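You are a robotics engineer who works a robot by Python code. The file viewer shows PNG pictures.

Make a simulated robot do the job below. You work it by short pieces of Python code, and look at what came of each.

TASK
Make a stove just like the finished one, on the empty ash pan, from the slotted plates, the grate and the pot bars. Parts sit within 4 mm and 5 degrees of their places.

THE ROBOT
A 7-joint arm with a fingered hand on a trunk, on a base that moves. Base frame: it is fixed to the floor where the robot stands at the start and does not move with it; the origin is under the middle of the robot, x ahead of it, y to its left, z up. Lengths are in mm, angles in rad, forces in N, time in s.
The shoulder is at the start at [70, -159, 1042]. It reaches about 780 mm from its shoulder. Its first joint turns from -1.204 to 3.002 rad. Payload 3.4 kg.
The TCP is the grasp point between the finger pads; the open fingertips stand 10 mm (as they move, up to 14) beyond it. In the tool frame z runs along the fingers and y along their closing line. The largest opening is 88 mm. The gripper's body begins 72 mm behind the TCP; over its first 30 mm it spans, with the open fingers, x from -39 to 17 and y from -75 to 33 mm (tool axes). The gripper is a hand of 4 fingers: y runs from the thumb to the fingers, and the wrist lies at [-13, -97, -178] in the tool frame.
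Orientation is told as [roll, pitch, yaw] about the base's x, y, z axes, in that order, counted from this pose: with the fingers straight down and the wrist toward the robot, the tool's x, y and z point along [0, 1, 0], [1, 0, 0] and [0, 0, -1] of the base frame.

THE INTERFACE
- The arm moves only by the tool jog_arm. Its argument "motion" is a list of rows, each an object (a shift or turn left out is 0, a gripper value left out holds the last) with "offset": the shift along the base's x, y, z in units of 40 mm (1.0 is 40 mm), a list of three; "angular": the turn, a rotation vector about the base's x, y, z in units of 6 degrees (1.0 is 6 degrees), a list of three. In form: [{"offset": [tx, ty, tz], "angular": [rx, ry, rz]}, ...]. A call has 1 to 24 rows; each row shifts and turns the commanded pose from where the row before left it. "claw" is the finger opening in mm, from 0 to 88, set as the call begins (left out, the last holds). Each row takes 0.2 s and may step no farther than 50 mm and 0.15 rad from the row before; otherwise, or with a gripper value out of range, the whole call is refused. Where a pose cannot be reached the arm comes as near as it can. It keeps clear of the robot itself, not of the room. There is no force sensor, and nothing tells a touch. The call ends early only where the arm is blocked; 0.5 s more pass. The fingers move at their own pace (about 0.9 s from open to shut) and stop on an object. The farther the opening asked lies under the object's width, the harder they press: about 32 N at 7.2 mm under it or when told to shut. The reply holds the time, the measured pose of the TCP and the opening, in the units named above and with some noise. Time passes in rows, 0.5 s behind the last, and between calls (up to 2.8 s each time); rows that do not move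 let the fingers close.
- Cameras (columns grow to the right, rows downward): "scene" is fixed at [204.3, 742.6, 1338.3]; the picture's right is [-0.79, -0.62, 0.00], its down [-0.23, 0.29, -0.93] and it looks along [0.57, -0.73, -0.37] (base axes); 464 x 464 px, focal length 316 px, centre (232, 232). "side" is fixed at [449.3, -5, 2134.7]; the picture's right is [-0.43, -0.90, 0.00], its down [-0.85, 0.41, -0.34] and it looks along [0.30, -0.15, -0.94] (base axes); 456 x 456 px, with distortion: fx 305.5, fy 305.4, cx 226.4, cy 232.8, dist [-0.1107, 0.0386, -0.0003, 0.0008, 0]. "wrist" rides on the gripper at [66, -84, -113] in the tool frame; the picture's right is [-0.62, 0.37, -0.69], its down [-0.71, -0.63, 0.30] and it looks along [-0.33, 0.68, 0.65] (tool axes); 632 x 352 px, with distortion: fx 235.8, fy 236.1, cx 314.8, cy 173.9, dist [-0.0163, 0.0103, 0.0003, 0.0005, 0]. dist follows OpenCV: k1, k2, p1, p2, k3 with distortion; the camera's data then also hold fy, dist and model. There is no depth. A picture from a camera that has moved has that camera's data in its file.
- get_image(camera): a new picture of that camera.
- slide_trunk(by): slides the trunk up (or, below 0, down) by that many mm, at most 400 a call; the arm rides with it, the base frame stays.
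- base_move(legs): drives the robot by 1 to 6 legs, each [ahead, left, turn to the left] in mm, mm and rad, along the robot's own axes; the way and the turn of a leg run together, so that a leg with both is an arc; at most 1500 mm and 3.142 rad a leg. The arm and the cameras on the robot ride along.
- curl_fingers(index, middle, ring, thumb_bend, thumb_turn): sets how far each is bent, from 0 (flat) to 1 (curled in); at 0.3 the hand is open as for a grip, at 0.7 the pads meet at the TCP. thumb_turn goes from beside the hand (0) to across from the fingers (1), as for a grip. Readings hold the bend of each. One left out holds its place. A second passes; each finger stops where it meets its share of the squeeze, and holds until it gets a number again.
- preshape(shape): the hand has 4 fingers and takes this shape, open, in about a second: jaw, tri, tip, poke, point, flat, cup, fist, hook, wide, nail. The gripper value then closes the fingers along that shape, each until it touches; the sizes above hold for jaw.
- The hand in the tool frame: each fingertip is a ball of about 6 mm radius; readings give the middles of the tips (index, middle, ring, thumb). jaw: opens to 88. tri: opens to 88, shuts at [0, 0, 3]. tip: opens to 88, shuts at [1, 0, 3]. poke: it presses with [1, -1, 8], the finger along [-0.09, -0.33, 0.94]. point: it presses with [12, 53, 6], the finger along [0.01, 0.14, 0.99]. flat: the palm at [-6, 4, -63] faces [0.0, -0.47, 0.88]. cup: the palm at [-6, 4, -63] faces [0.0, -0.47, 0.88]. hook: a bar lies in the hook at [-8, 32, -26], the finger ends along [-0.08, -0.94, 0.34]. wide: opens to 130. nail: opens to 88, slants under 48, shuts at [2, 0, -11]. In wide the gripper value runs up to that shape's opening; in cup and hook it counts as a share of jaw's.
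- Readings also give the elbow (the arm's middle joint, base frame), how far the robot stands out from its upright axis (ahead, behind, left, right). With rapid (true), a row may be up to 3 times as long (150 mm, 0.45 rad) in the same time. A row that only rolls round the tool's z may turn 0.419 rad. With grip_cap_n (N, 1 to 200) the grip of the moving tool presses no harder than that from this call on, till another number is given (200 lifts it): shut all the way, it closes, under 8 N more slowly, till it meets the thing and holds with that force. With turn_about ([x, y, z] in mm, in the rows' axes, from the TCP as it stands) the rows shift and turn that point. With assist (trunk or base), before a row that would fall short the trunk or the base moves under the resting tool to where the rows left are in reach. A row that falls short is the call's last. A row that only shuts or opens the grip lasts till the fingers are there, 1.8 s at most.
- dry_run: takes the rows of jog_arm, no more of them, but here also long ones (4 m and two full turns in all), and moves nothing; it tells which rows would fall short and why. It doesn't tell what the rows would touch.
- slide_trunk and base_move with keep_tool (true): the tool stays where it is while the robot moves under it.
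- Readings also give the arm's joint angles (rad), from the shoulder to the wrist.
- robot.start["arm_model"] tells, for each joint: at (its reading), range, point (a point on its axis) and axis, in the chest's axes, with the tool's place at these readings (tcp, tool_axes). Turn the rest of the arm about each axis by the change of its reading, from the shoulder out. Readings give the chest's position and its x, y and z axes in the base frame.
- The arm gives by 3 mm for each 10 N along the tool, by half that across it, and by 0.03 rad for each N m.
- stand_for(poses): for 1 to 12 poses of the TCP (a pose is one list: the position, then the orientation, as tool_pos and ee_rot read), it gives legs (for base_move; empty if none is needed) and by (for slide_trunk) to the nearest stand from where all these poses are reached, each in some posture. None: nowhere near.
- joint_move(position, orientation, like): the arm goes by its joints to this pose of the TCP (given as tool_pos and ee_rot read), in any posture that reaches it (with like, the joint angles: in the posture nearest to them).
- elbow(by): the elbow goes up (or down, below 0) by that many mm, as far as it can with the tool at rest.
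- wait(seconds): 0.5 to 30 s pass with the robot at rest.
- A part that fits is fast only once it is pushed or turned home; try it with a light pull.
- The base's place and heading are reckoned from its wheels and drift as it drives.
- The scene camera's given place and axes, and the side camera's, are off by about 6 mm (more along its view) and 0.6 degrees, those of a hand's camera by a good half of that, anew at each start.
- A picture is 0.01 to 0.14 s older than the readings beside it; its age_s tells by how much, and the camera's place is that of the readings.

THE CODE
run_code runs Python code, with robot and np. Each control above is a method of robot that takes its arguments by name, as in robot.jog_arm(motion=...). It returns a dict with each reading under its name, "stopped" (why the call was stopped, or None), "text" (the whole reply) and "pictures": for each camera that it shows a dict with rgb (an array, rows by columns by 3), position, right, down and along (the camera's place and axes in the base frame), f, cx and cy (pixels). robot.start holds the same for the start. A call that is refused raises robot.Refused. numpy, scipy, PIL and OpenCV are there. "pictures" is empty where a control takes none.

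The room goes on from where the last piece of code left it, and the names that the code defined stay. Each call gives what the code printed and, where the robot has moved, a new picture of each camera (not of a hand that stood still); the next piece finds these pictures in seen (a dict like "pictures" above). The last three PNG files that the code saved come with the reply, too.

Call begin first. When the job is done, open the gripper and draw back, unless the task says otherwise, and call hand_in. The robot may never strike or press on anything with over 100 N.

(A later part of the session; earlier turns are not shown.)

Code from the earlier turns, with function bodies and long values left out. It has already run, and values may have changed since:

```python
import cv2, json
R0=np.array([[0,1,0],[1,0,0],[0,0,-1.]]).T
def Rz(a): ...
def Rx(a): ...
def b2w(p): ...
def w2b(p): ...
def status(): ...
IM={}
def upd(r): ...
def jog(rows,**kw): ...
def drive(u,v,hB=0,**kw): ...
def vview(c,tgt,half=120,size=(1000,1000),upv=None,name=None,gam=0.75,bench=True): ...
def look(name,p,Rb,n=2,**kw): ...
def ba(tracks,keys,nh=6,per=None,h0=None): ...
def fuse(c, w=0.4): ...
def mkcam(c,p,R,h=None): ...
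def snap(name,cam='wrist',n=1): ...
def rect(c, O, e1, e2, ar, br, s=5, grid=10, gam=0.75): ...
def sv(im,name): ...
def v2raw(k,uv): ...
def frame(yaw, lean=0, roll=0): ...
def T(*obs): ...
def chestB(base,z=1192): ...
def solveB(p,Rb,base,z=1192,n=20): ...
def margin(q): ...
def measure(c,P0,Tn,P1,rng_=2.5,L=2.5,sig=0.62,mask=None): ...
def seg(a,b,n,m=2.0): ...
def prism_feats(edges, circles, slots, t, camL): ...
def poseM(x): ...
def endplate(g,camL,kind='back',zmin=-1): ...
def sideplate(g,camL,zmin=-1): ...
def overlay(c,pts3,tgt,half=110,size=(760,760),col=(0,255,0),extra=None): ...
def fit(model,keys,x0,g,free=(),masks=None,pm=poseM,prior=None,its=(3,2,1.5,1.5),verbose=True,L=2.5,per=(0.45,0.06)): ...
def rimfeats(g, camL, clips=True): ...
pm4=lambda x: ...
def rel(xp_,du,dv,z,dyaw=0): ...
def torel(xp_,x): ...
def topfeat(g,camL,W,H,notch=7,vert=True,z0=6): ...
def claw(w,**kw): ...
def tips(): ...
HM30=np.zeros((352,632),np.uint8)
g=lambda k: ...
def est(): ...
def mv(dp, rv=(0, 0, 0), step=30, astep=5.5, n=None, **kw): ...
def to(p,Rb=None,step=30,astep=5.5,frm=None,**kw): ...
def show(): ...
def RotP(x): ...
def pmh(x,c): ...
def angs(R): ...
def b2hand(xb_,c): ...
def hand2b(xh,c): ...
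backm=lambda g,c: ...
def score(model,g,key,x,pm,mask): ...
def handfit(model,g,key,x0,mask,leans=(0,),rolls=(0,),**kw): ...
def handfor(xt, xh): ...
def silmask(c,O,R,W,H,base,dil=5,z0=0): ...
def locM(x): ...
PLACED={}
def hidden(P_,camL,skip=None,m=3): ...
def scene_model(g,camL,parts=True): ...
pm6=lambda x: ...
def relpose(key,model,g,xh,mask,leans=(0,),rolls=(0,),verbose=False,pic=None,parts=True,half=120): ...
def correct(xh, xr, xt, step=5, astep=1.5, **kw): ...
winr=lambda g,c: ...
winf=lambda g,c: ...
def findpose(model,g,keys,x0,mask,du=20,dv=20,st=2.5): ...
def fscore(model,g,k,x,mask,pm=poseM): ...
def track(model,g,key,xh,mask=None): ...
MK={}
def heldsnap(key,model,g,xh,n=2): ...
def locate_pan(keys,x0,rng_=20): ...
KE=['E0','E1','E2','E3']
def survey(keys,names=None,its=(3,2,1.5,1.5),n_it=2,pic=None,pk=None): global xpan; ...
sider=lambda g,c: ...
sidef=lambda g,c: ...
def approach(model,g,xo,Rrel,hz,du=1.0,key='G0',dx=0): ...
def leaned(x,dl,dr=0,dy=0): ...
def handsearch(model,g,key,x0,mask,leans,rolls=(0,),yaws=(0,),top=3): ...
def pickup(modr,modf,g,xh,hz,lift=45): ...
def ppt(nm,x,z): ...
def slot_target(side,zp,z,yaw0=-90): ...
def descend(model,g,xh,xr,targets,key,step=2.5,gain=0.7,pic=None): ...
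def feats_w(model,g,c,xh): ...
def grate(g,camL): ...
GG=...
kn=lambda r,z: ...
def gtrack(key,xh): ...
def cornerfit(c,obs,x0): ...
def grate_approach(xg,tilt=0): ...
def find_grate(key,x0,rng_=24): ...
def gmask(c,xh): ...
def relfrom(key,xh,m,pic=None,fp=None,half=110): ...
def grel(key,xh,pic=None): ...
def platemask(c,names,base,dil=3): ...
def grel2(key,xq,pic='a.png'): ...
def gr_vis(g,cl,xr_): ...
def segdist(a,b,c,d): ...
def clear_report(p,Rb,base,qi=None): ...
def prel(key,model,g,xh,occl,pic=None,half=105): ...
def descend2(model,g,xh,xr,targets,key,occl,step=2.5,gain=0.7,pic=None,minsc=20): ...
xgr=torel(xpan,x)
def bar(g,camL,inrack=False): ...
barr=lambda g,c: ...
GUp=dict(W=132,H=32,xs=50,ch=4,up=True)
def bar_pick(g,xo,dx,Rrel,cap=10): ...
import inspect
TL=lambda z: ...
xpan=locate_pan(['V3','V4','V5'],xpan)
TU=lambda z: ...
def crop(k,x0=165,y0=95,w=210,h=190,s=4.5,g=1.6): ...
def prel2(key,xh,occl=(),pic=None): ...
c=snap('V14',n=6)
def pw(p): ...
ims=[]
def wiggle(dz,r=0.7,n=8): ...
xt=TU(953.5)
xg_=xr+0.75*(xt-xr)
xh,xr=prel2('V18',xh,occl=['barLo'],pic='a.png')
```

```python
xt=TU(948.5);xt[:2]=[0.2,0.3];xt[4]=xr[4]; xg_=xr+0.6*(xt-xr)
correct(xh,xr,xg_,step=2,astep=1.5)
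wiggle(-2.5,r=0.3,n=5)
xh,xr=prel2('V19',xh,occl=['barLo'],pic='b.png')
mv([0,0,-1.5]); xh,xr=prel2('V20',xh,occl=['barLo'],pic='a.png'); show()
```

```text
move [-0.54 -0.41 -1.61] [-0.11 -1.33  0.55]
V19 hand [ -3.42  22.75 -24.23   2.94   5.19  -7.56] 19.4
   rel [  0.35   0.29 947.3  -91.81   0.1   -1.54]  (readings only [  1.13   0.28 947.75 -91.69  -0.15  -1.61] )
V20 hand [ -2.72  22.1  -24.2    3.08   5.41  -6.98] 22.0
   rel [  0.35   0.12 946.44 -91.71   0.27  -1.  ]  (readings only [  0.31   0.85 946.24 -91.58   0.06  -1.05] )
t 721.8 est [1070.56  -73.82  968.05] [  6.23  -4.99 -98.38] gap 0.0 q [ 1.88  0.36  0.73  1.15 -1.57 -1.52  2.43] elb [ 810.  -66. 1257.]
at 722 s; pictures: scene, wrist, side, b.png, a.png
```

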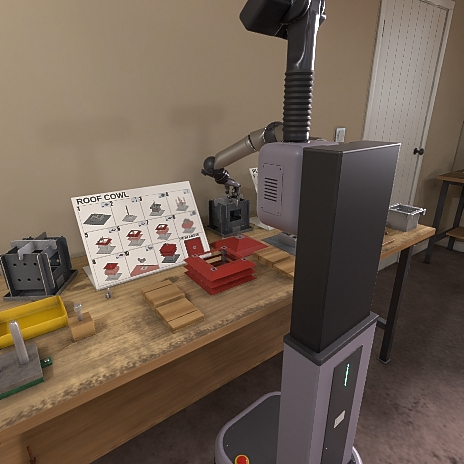

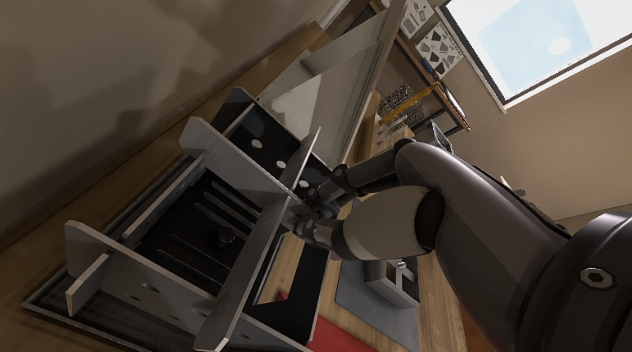

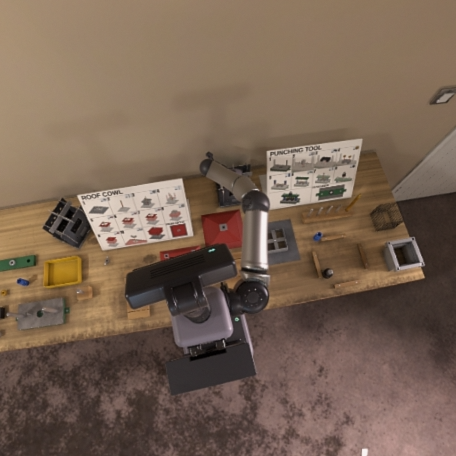

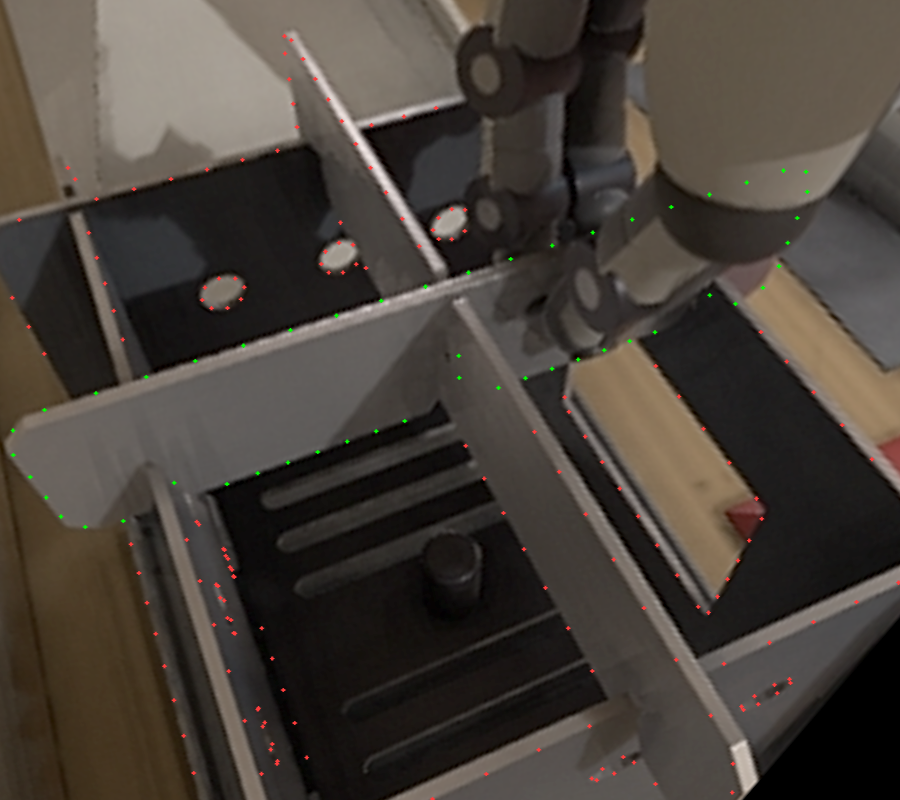

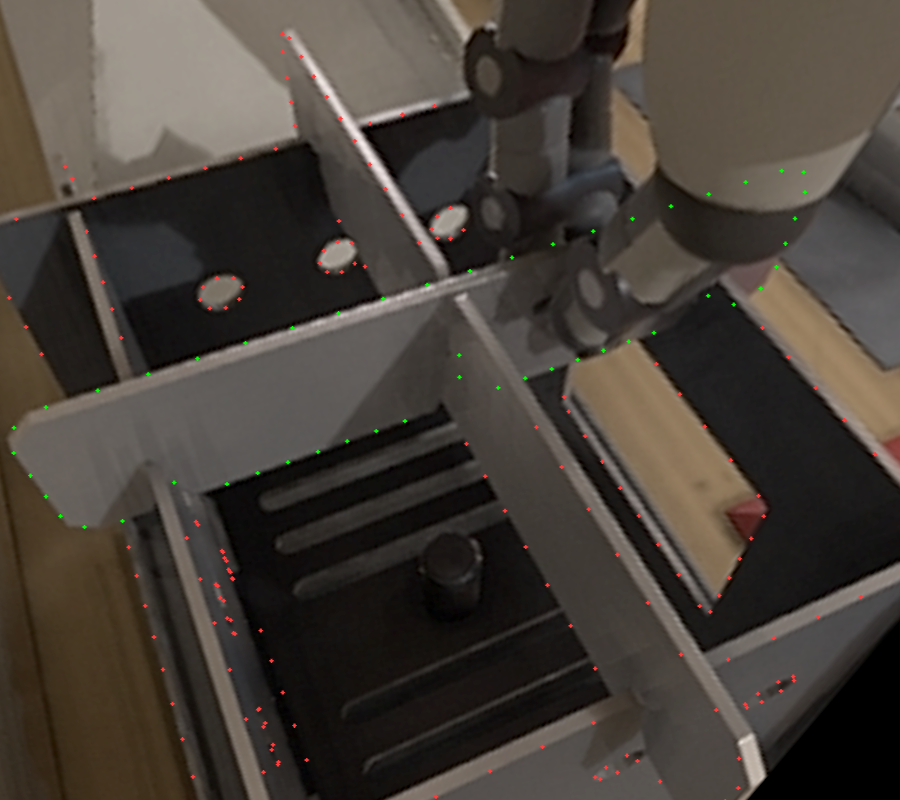

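```python
mv([0,0,0.5]); claw(10); claw(20); tips()
mv([-1,0,25],step=6); claw(28); mv([0,0,45],step=15)
PLACED['barUp']=(bar,GUp,np.array([0.3,0.1,945.5,-90.9,0,0]))
look('E1',[1052,-62,1040],Rz(-70)@Rx(5)@R0)
look('E2',[1077,-68,1045],Rz(-30)@R0)
look('E0',[1087,-80,1040],Rz(-2.8)@R0)
look('E3',[1092,-92,1050],Rz(25)@R0)
for k in KE: MK[k]=HM30
survey(KE,pic='a.png',pk=['E1','E3'])
```

```text
tri gap 19.3 bend [0.61, 0.61, 0.95, 0.62, 1.0] tips [[6.4, 16.2, 2.7], [-6.9, 16.0, 2.9], [-20.8, -5.2, -45.6], [-0.2, -15.4, 2.4]]
t 730.1 tcp [ 998.  -337.2 1040.5] bench [1051.61  -61.9  1040.5 ] rpyB [  4.98  -0.17 -70.19] gap 26.8 
 q [ 2.17  0.61  0.76  1.58 -1.7  -1.39  2.11] elbowB [ 761.81 -128.12 1314.6 ] base [503.4, 39.3, -0.262] chest z 1194.4
t 732.8 tcp [1021.4 -349.9 1043.3] bench [1077.53  -67.98 1043.3 ] rpyB [  0.06  -0.06 -29.79] gap 26.8 
 q [ 2.2   0.76  0.76  1.6  -1.79 -1.03  1.4 ] elbowB [ 734.24 -161.89 1309.4 ] base [503.4, 39.3, -0.262] chest z 1194.4
t 734.9 tcp [1025.2 -365.  1041.3] bench [1085.18  -81.54 1041.3 ] rpyB [ 0.11  0.52 -2.86] gap 26.8 
 q [ 2.16  0.88  0.79  1.53 -1.61 -0.78  0.73] elbowB [ 724.52 -188.5  1289.8 ] base [503.4, 39.3, -0.262] chest z 1194.4
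t 737.0 tcp [1029.6 -376.1 1050.7] bench [1092.35  -91.09 1050.7 ] rpyB [-0.06 -0.23 24.81] gap 26.8 
 q [ 2.    0.95  1.03  1.33 -1.17 -0.81 -0.2 ] elbowB [ 722.11 -201.29 1257.3 ] base [503.4, 39.3, -0.262] chest z 1194.2
pose [1094.61  -77.35   -3.23] +- [0.24 0.24 0.03] {}
   {'E0': (270, 0.09), 'E1': (259, 0.09), 'E2': (239, 0.09), 'E3': (269, 0.1)}
back [ 50.17  -0.39 821.62   0.24  -0.07   0.02]
front [-50.     1.02 821.35   0.43   0.08   0.07]
sideR [  0.52 -61.92 844.84 -90.63   0.01   0.  ]
sideL [ -0.23  62.52 845.48  89.24  -0.09   0.06]
barLo [ -0.36   0.8  945.7    0.49   0.     0.18]
barUp [ -0.28   0.52 945.34 -90.75   0.12  -0.1 ]
pan [1094.66  -77.32   -3.24]
at 737 s; pictures: scene, wrist, side, a.png
```

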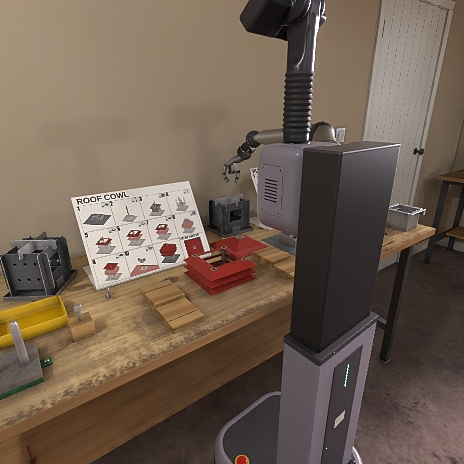

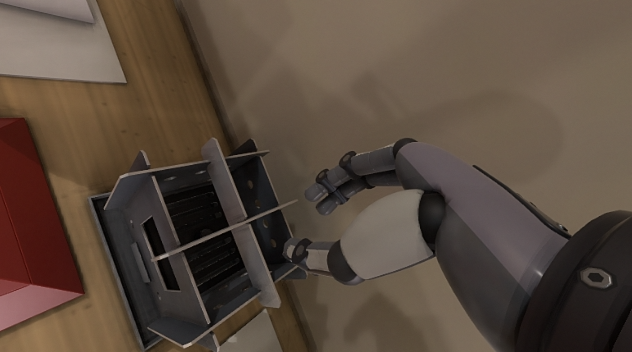

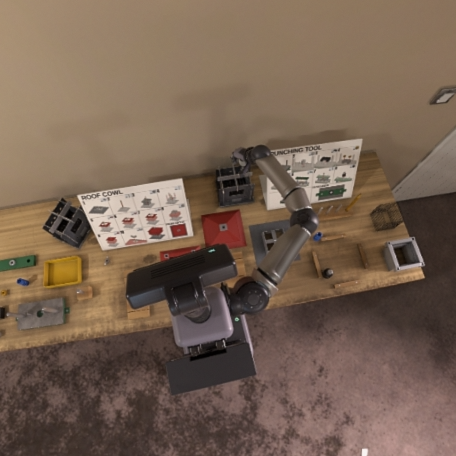

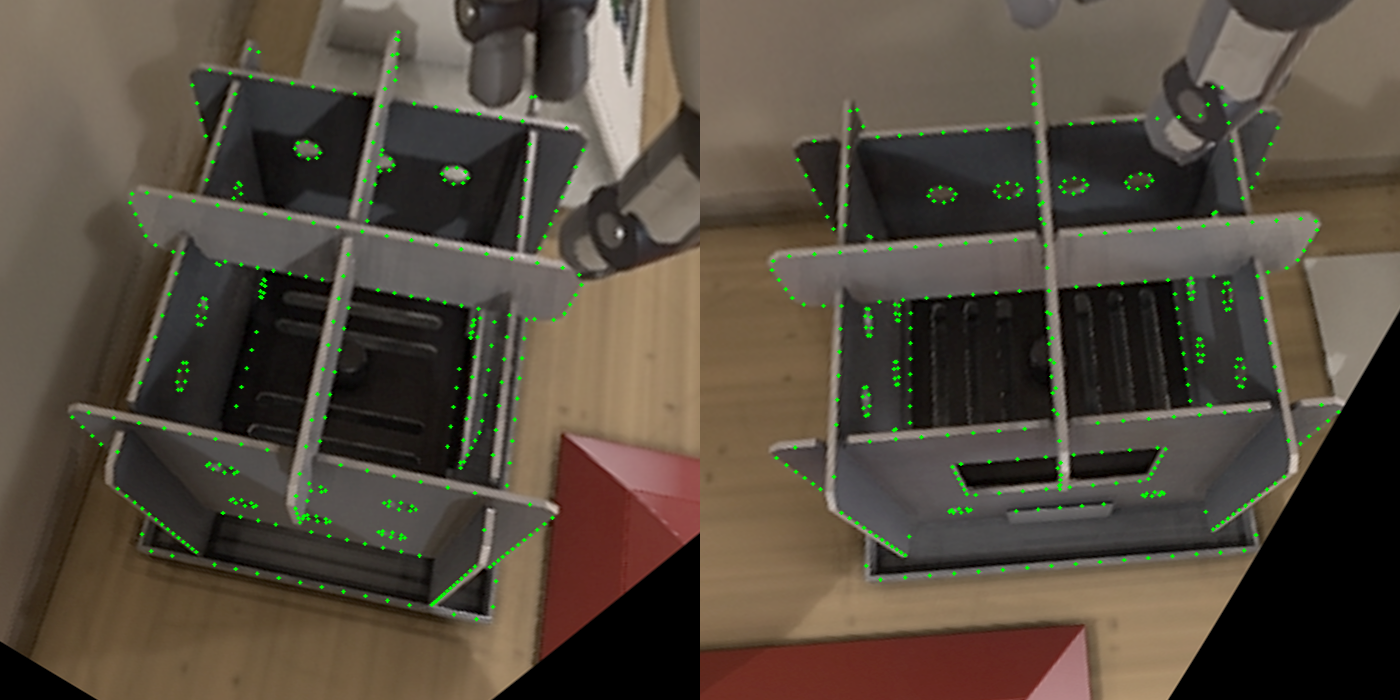

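```python
print(list(IM.keys()))
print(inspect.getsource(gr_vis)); print(xgr)
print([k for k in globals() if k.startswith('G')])
for k,c in IM.items():
    if 'tp' in c and c.get('base') is not None:
        p=w2b(c['position'])
        if np.linalg.norm(p[:2]-[1055,712])<380: print(k,p.round())
```

```text
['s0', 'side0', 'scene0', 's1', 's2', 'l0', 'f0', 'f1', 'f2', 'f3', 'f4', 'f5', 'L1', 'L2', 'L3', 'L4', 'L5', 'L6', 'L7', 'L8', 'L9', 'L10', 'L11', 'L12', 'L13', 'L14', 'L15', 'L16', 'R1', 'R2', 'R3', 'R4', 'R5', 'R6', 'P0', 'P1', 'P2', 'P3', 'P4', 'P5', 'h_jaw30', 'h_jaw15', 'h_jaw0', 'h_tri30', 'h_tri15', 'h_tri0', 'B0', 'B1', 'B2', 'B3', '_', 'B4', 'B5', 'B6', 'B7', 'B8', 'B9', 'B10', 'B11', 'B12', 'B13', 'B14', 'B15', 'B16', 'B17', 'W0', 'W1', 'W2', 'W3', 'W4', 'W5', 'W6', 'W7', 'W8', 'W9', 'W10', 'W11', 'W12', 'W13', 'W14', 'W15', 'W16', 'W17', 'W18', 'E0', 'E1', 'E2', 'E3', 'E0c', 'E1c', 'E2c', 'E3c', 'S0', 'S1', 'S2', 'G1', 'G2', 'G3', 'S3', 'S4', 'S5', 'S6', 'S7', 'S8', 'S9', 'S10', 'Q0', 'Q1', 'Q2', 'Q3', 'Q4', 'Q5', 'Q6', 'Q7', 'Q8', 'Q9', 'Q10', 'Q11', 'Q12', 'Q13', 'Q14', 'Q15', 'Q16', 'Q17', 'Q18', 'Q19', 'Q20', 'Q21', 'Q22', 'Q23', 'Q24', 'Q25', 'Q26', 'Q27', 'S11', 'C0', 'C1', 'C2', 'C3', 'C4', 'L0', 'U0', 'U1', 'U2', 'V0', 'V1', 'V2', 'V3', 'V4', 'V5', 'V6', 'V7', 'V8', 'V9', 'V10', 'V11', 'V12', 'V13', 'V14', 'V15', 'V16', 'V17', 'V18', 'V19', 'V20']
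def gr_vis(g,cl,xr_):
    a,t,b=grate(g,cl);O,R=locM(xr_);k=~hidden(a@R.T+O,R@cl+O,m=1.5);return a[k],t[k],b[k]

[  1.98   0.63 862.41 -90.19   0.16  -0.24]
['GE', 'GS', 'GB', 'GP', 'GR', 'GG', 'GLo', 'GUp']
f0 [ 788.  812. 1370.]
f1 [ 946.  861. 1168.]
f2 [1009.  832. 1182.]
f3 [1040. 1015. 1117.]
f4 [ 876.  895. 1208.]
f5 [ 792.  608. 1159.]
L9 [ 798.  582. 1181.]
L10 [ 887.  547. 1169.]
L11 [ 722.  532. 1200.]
at 737 s; pictures: none, as the robot has not moved
```

```python
orig={k:IM[k] for k in KE}
for k in KE: IM[k]=IM[k+'c']
x,_=fit(lambda g,cl:gr_vis(g,cl,xgr),KE,np.r_[rel(xpan,xgr[0],xgr[1],xgr[2],xgr[3])[:4],xgr[4:]],GG,masks=MK,per=None,prior=[3,3,3,2,2,2],its=(2,1.5,1.5))
print('grate',torel(xpan,x))
for k in KE: IM[k]=orig[k]
def vv(k,t,half=125): 
    v=vview(IM[k],b2w(t),half,(520,520),bench=False); return np.clip(v['rgb']*1.4,0,255).astype(np.uint8)
r1=np.hstack([vv(k,[1055,712,900]) for k in ['f1','f2','f4']])
r2=np.hstack([vv(k,[1055,712,900]) for k in ['f5','f3','L10']])
r3=np.hstack([vv(k,[xpan[0],xpan[1],900]) for k in ['E0','E2','E3']])
sv(np.vstack([r1,r2,r3]),'a.png')
```

```text
pose [1097.85  -76.82  862.42  -92.94   -0.24    0.41] +- [0.12 0.11 0.31 0.22 0.44 0.7 ] {}
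   {'E0': (9, 0.13), 'E1': (19, 0.09), 'E2': (19, 0.08), 'E3': (15, 0.14)}
grate [  3.16   0.68 862.42 -89.7   -0.24   0.41]
at 737 s; pictures: a.png
```

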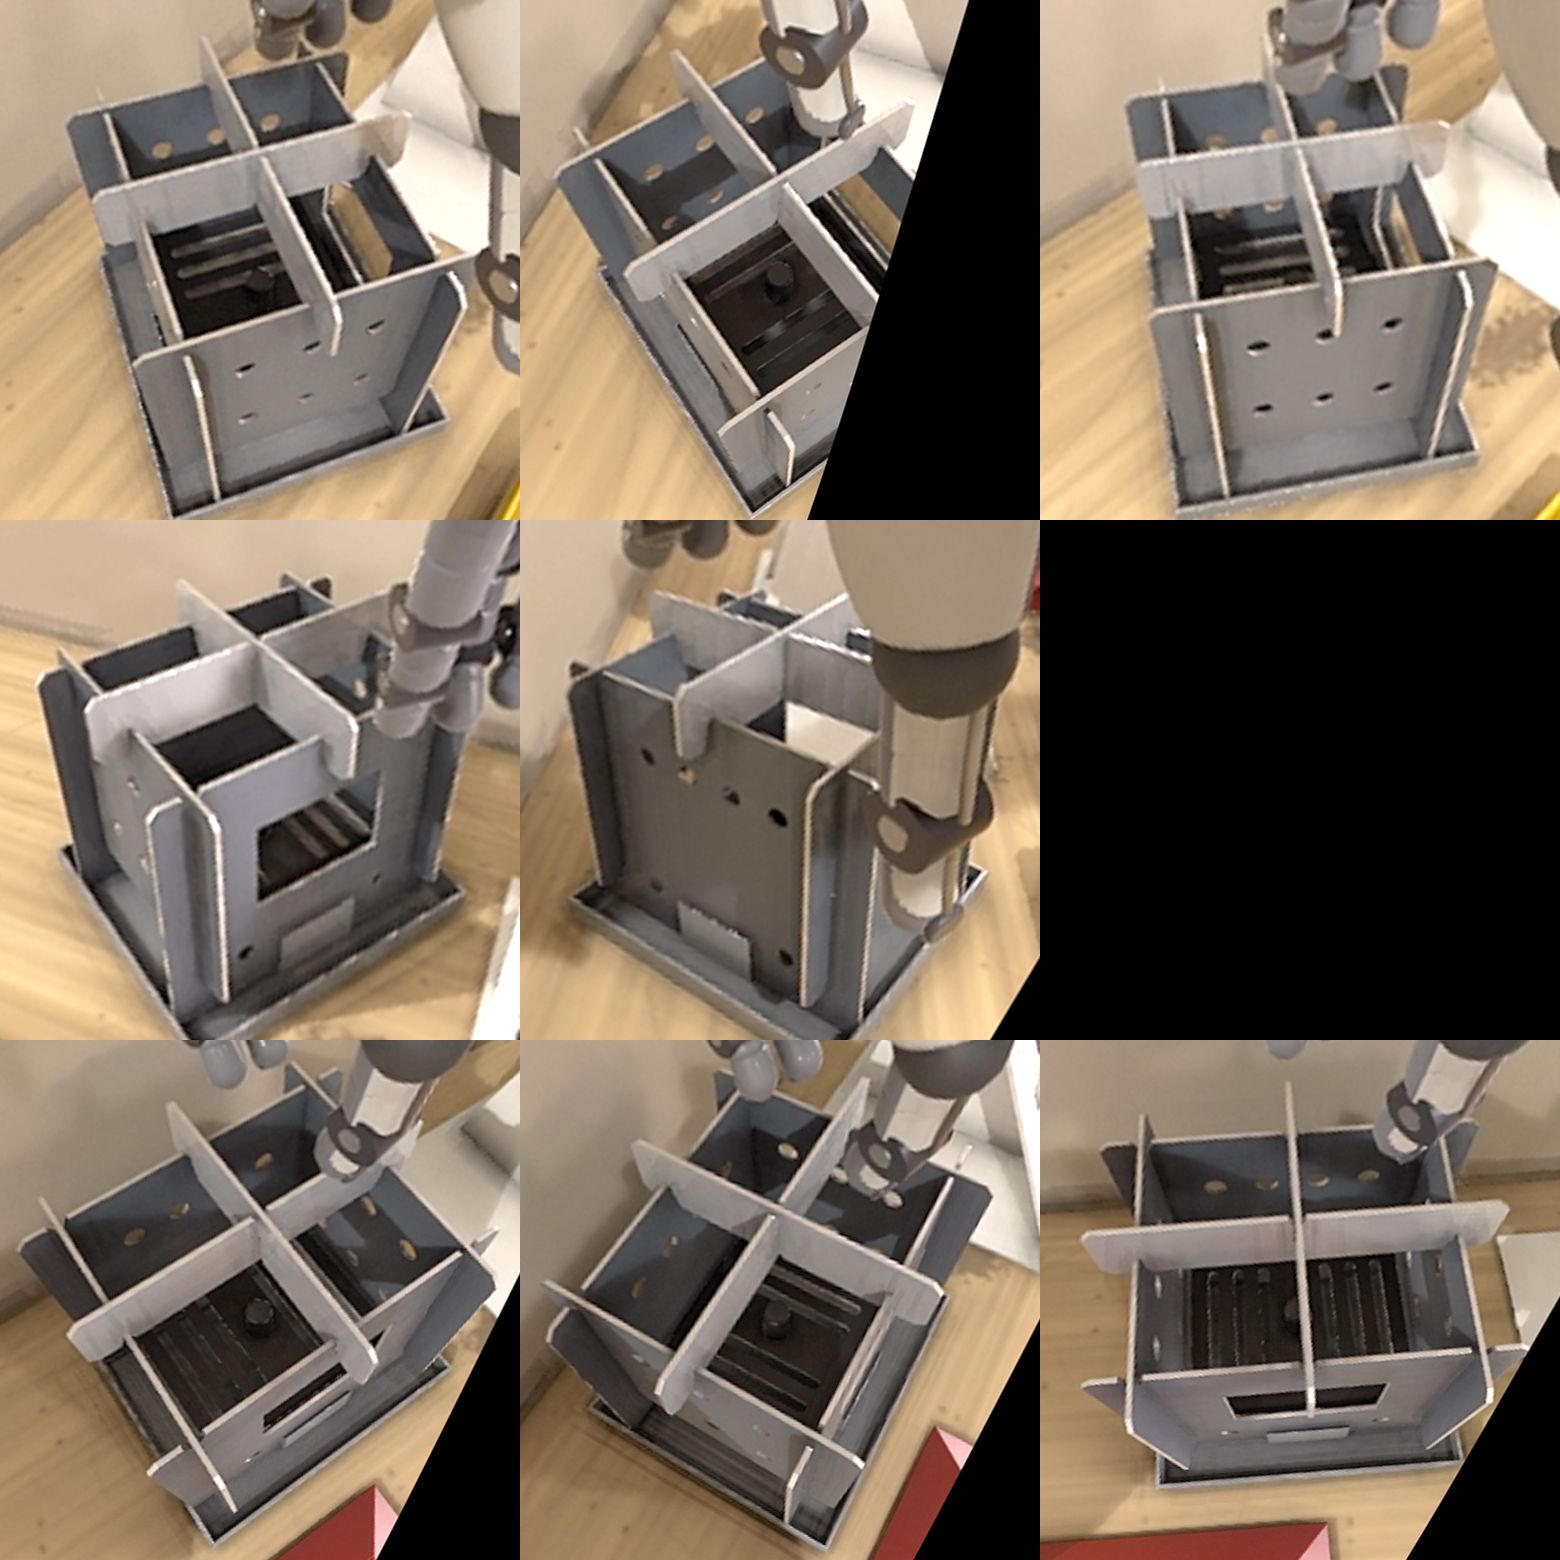

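```python
print(GG)
ims=[]
for k in KE:
    cc=IM[k+'c']; O,R=poseM(x); a,_,_=gr_vis(GG,R.T@(cc['position']-O),xgr)
    c2=dict(cc); c2['rgb']=np.clip((cc['rgb']/255.)**0.6*400,0,255).astype(np.uint8)
    ims.append(overlay(c2,a@R.T+O,O,65,size=(750,750)))
sv(np.vstack([np.hstack(ims[:2]),np.hstack(ims[2:])]),'a.png')
```

```text
{'a': 46, 'b': 57, 't': 2, 's0': 17, 'ds': 14, 'sw': 6, 'W': 92, 'H': 2}
at 737 s; pictures: a.png
```

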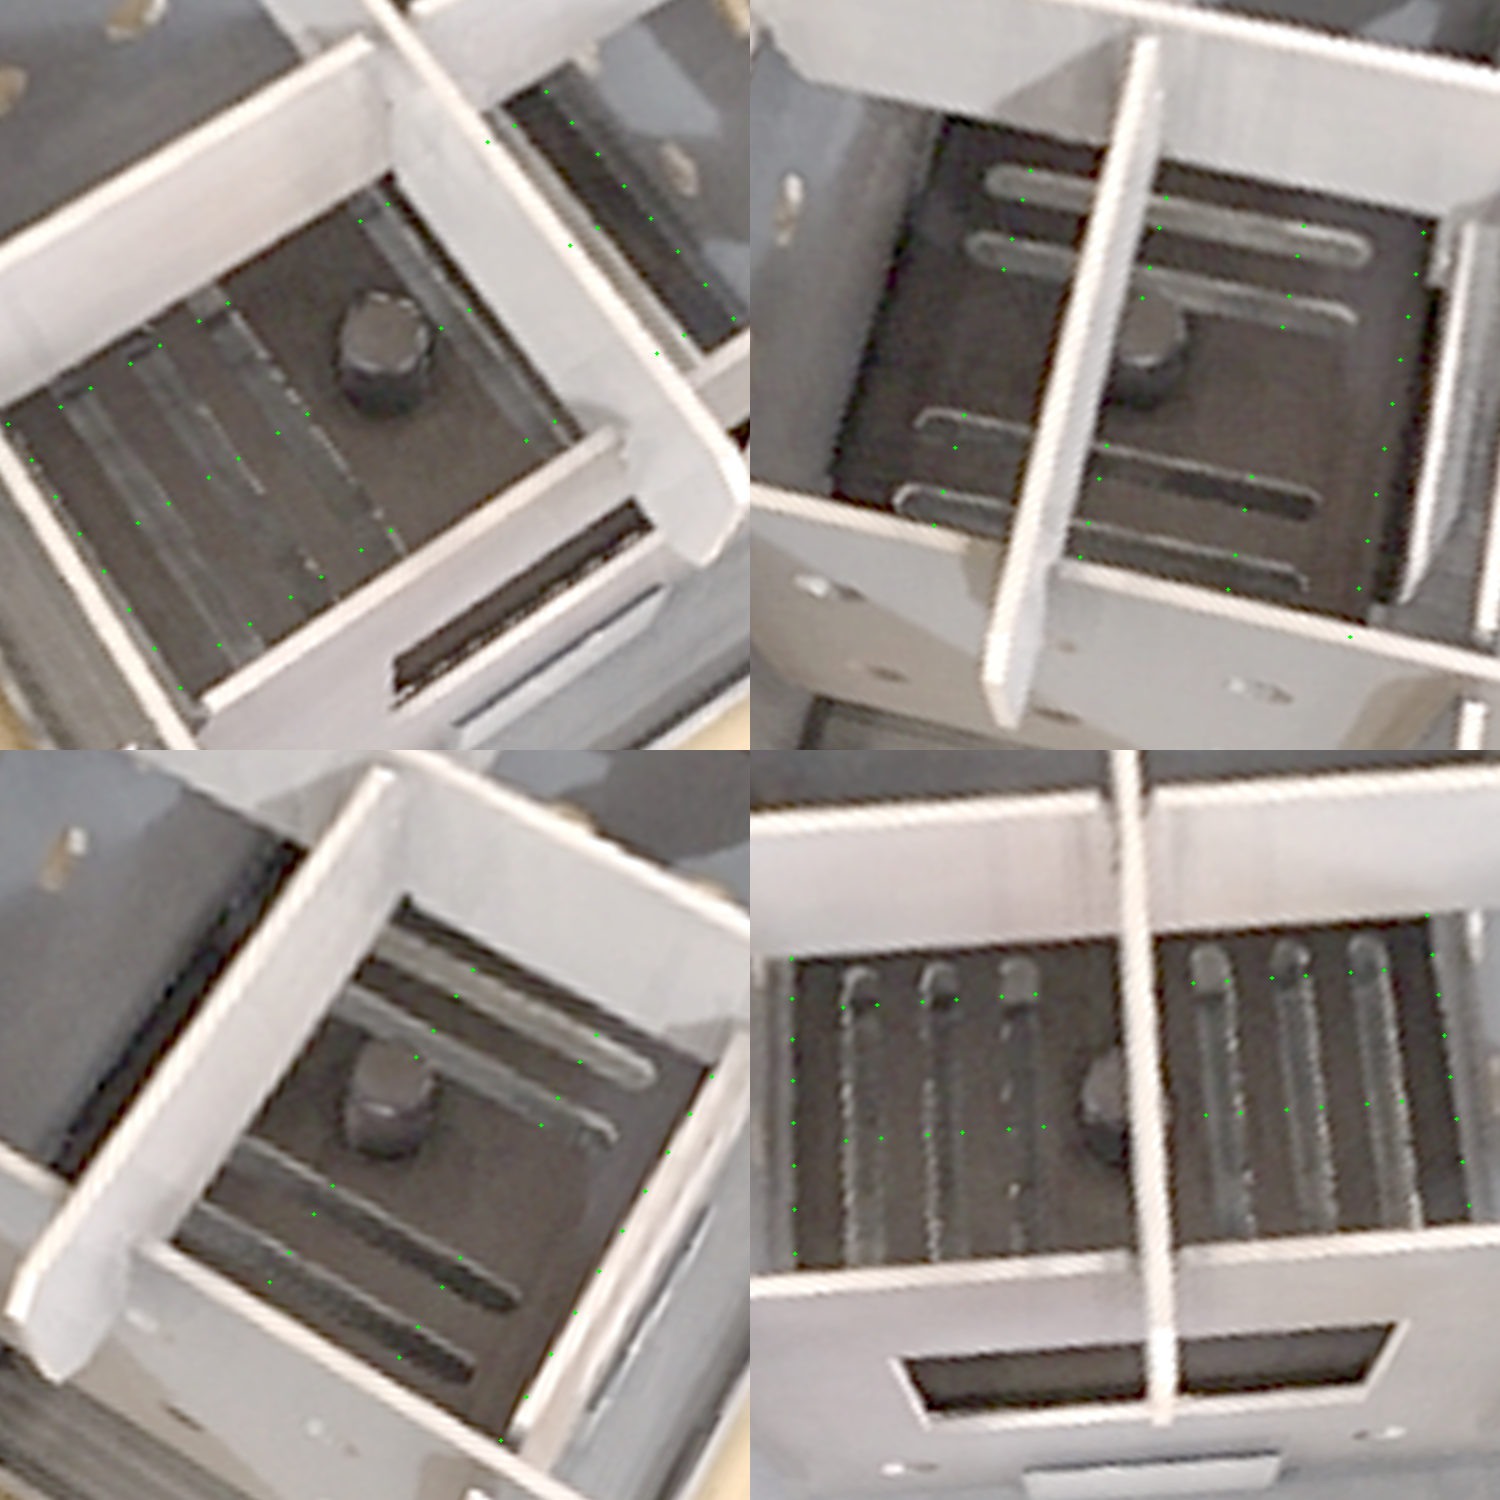

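```python
Y=Rz(xpan[2]); e1=b2w(Y@[1,0,0]); e2=b2w(Y@[0,1,0]); O=b2w([xpan[0],xpan[1],864.0])
ims=[]
for k in ['E1c','E2c']:
    cc=dict(IM[k]); cc['rgb']=np.clip((cc['rgb']/255.)**0.7*520,0,255).astype(np.uint8)
    ims.append(rect(cc,O,e1,e2,(-55,55),(-65,65),s=7,grid=10,gam=1))
sv(np.hstack(ims),'a.png')
```

```text
at 737 s; pictures: a.png
```

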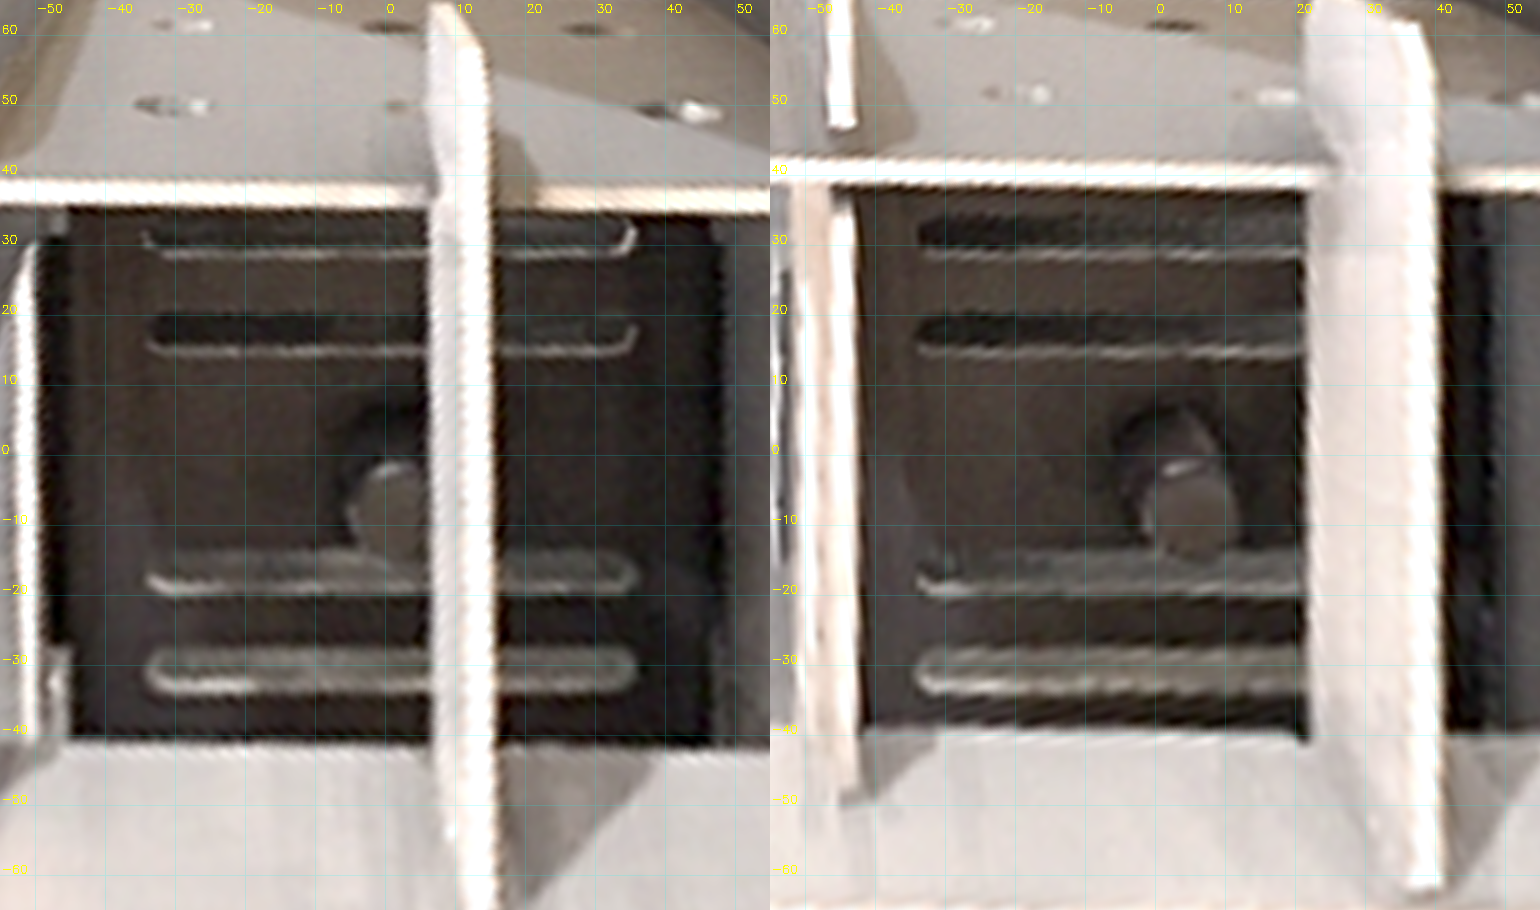

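```python
to([1050,-70,1085],Rz(-2.8)@R0,step=20); to([950,-20,1100],Rz(-2.8)@R0,step=30)
claw(88,grip_cap_n=200)
r=drive(30,175); print(r.get('stopped'))
upd(robot.wait(seconds=3)); status()
def avg(cam,n=4): return np.mean([robot.get_image(camera=cam)['pictures'][cam]['rgb'].astype(float) for _ in range(n)],0).astype(np.uint8)
s1=avg('side'); s0=robot.start['pictures']['side']['rgb']; c1=avg('scene'); c0=robot.start['pictures']['scene']['rgb']
up=lambda a,s:cv2.resize(a,None,fx=s,fy=s,interpolation=cv2.INTER_CUBIC)
d=np.clip(np.abs(s1.astype(int)-s0)*3,0,255).astype(np.uint8)
sv(np.vstack([up(a[130:350],3) for a in (s0,s1,d)]),'a.png')
d=np.clip(np.abs(c1.astype(int)-c0)*3,0,255).astype(np.uint8)
sv(np.vstack([up(a[150:400],2.6) for a in (c0,c1,d)]),'b.png')
```

```text
None
t 751.3 tcp [ 493.7 -147.1 1101.2] bench [ 515.02  -11.61 1101.2 ] rpyB [-0.17 -0.06 -2.98] gap 81.1 
 q [ 2.52  1.14  0.81  2.17 -1.77 -1.13  1.07] elbowB [ 211.88 -223.1  1291.5 ] base [90.7, 164.8, -0.264] chest z 1193.3
at 752 s; pictures: scene, wrist, side, a.png, b.png
```

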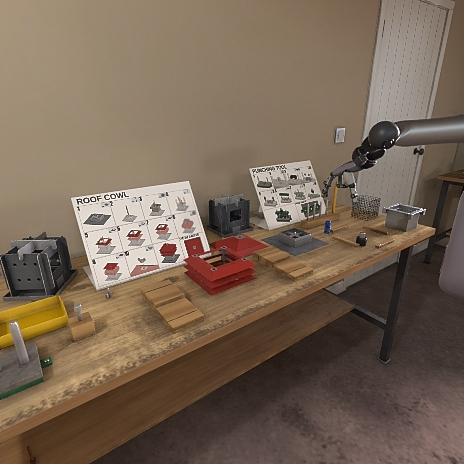

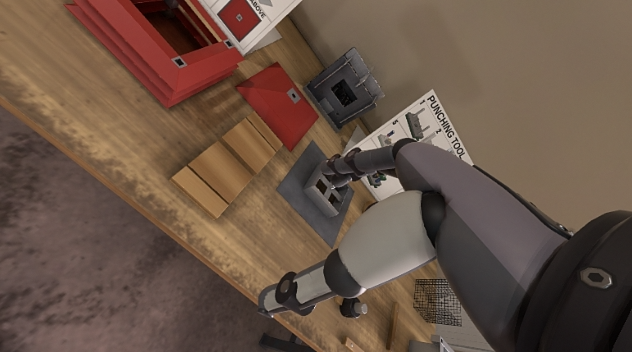

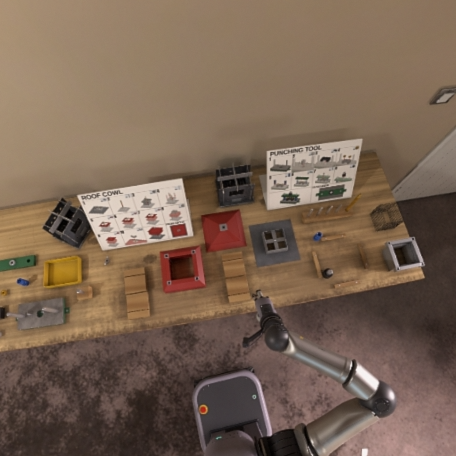

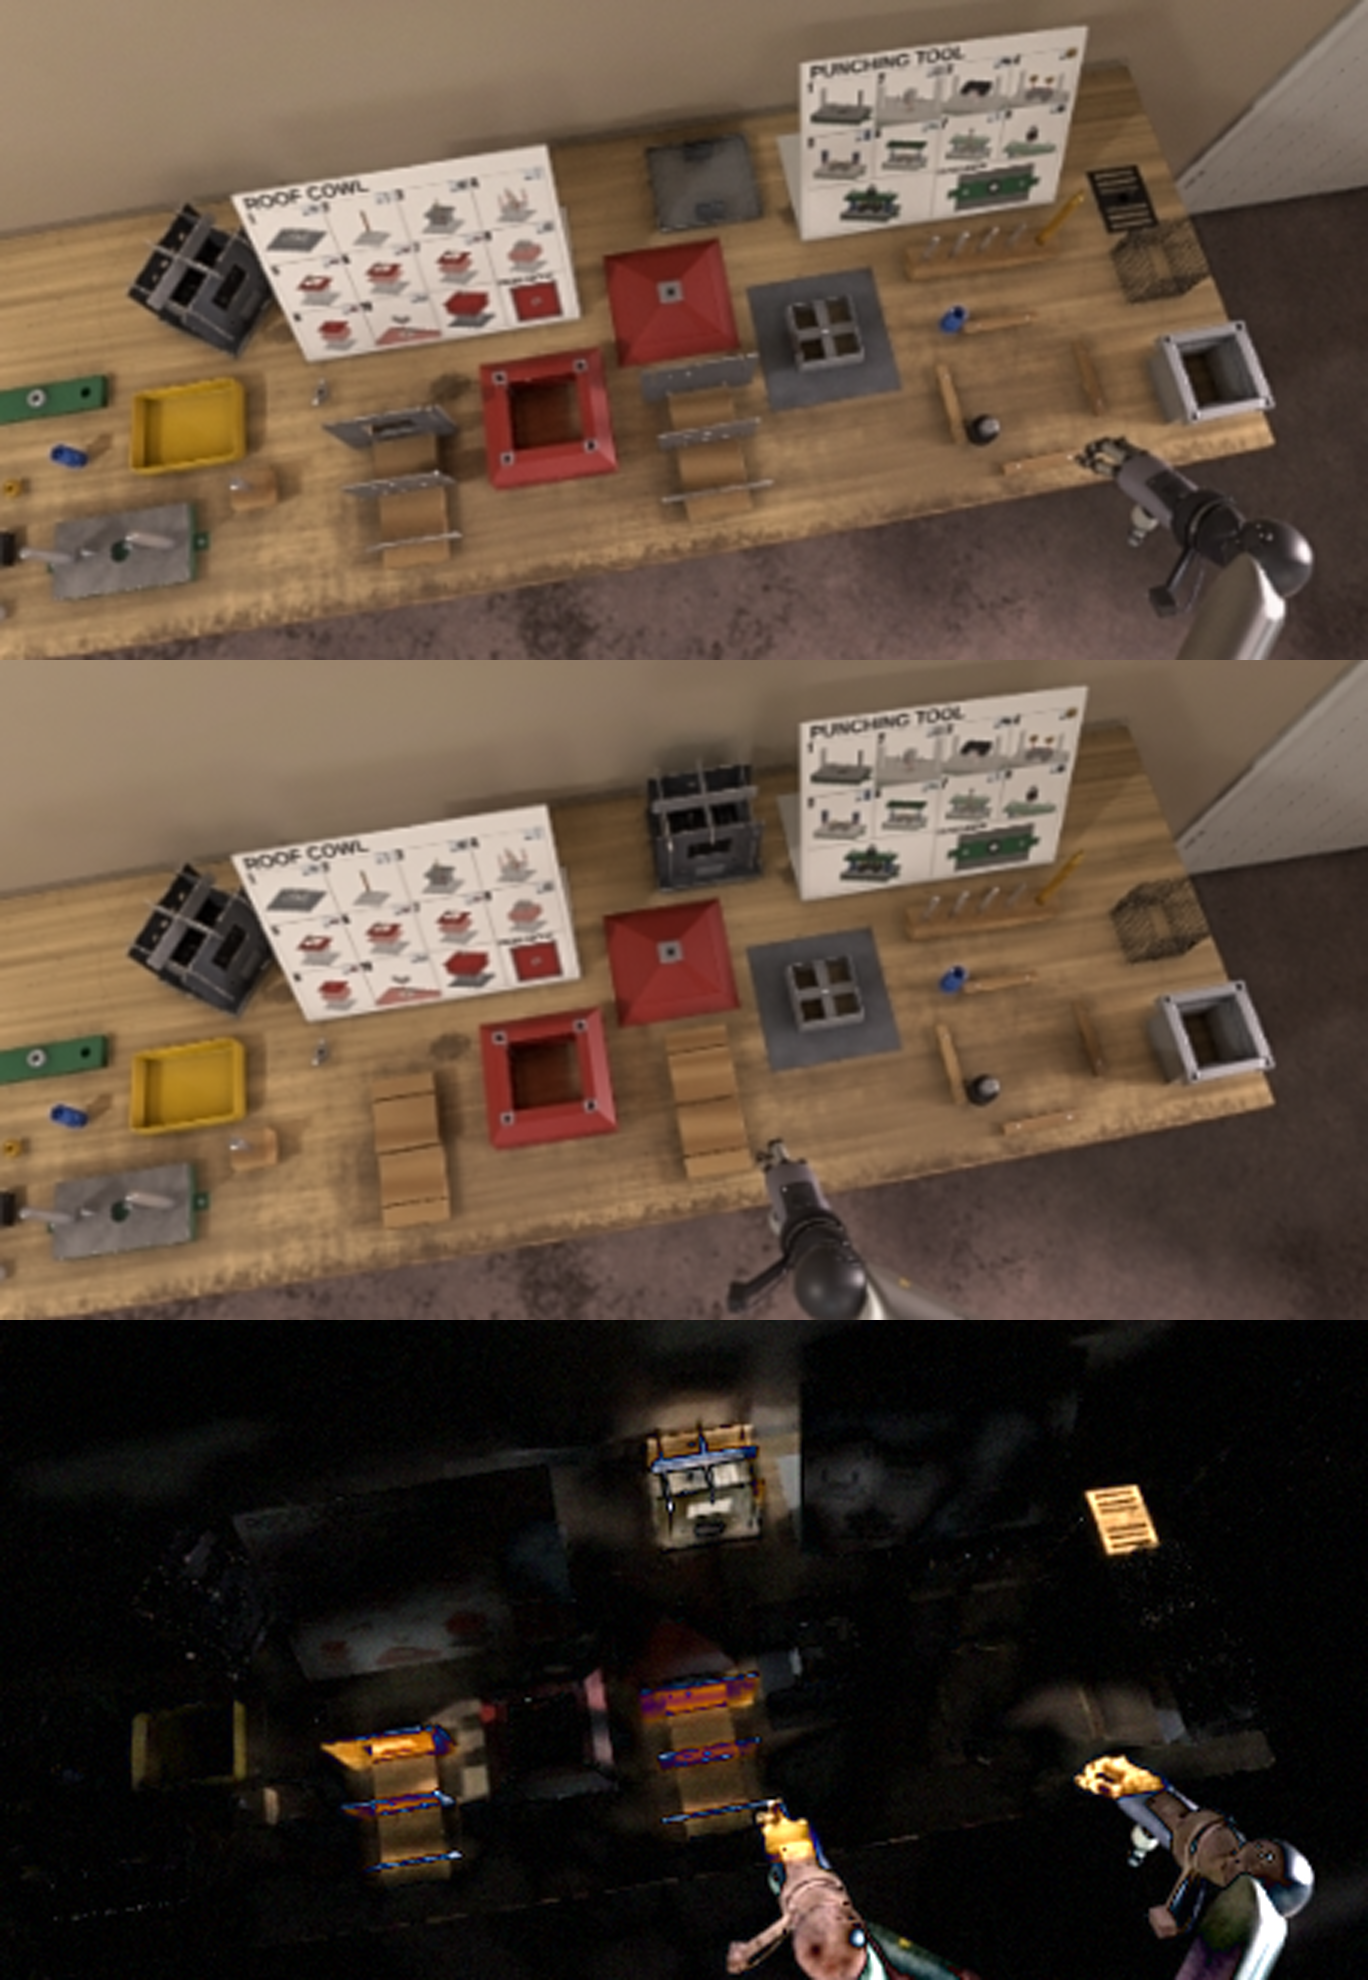

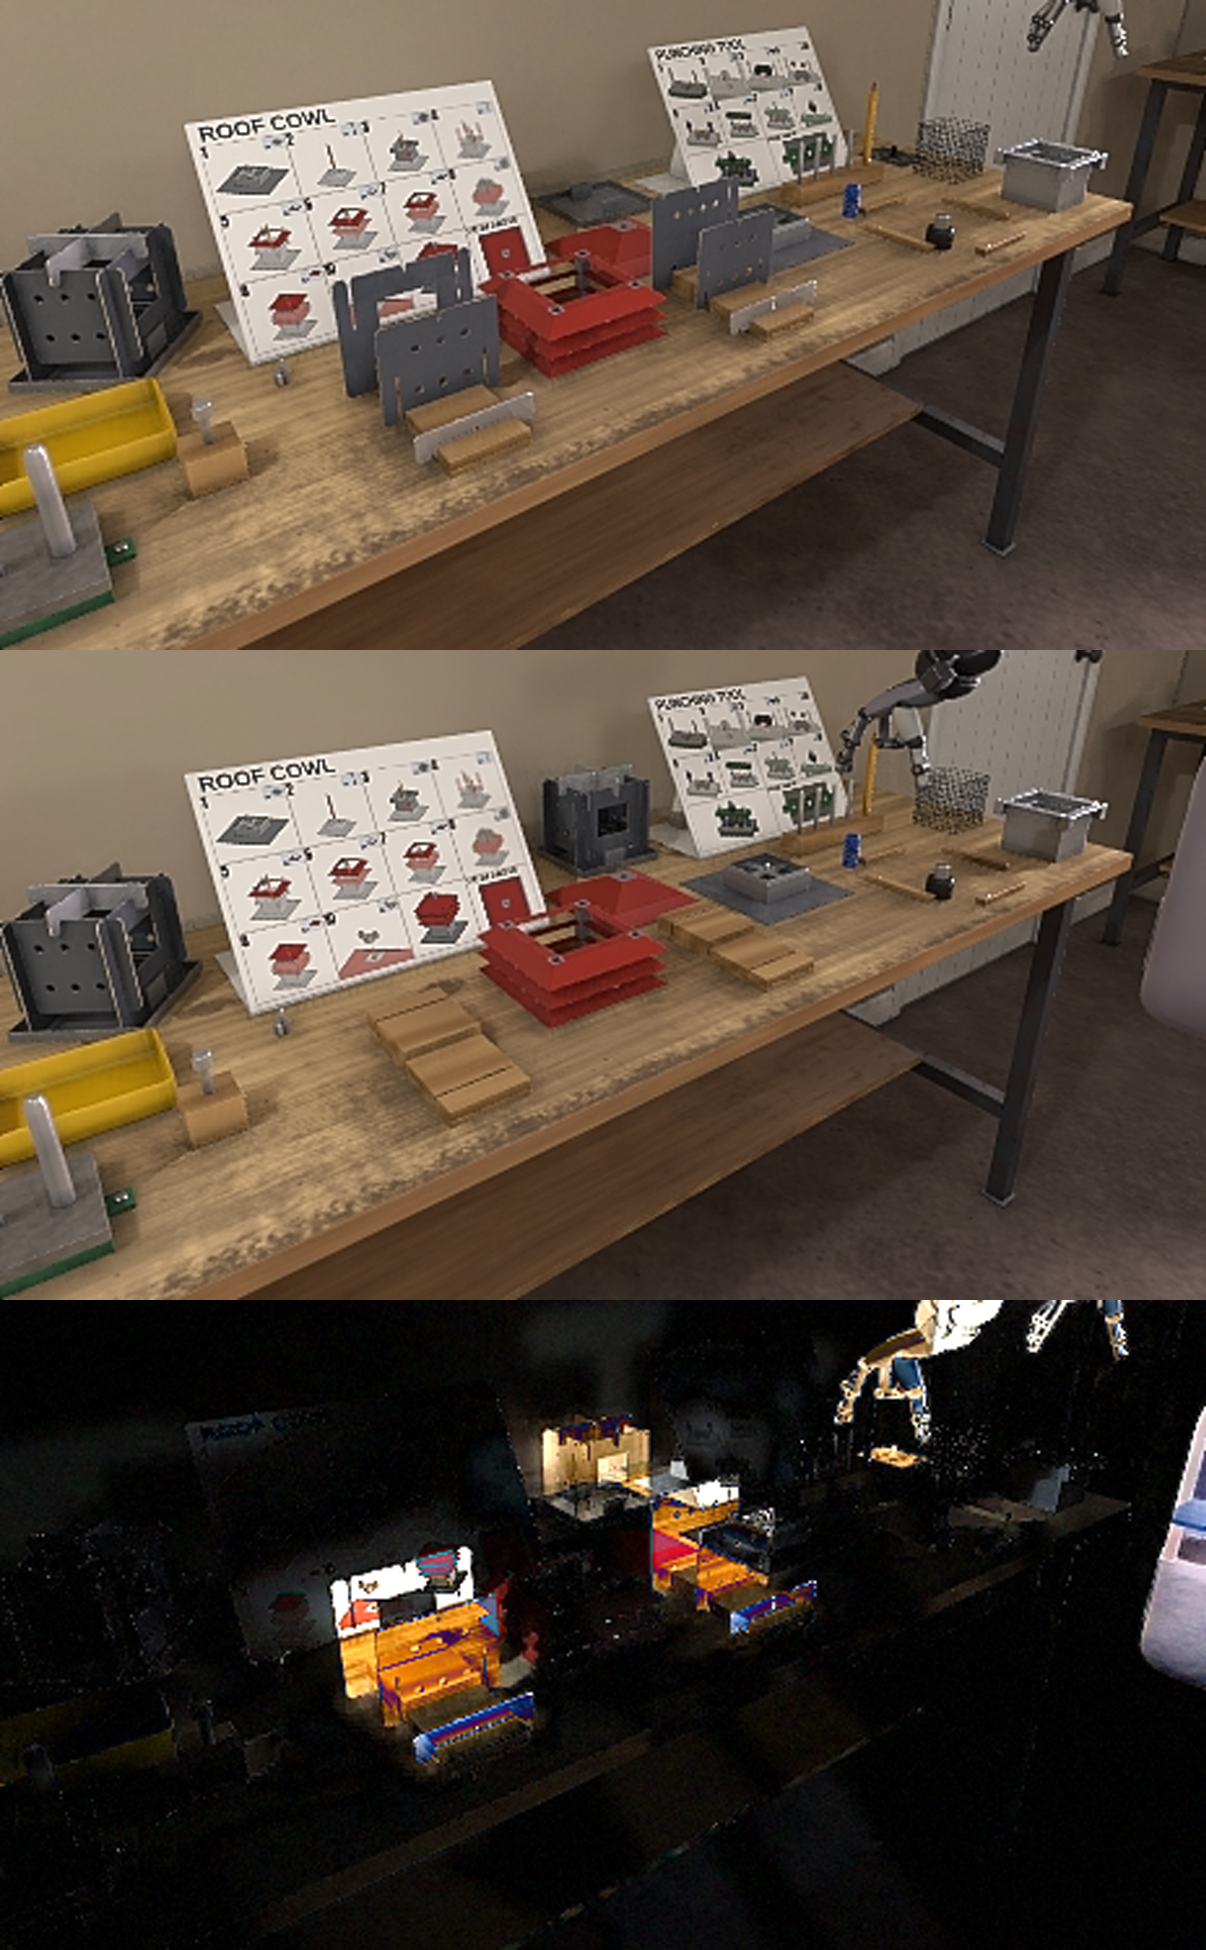

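Request:
hand_in()

```text
Handed in.
```

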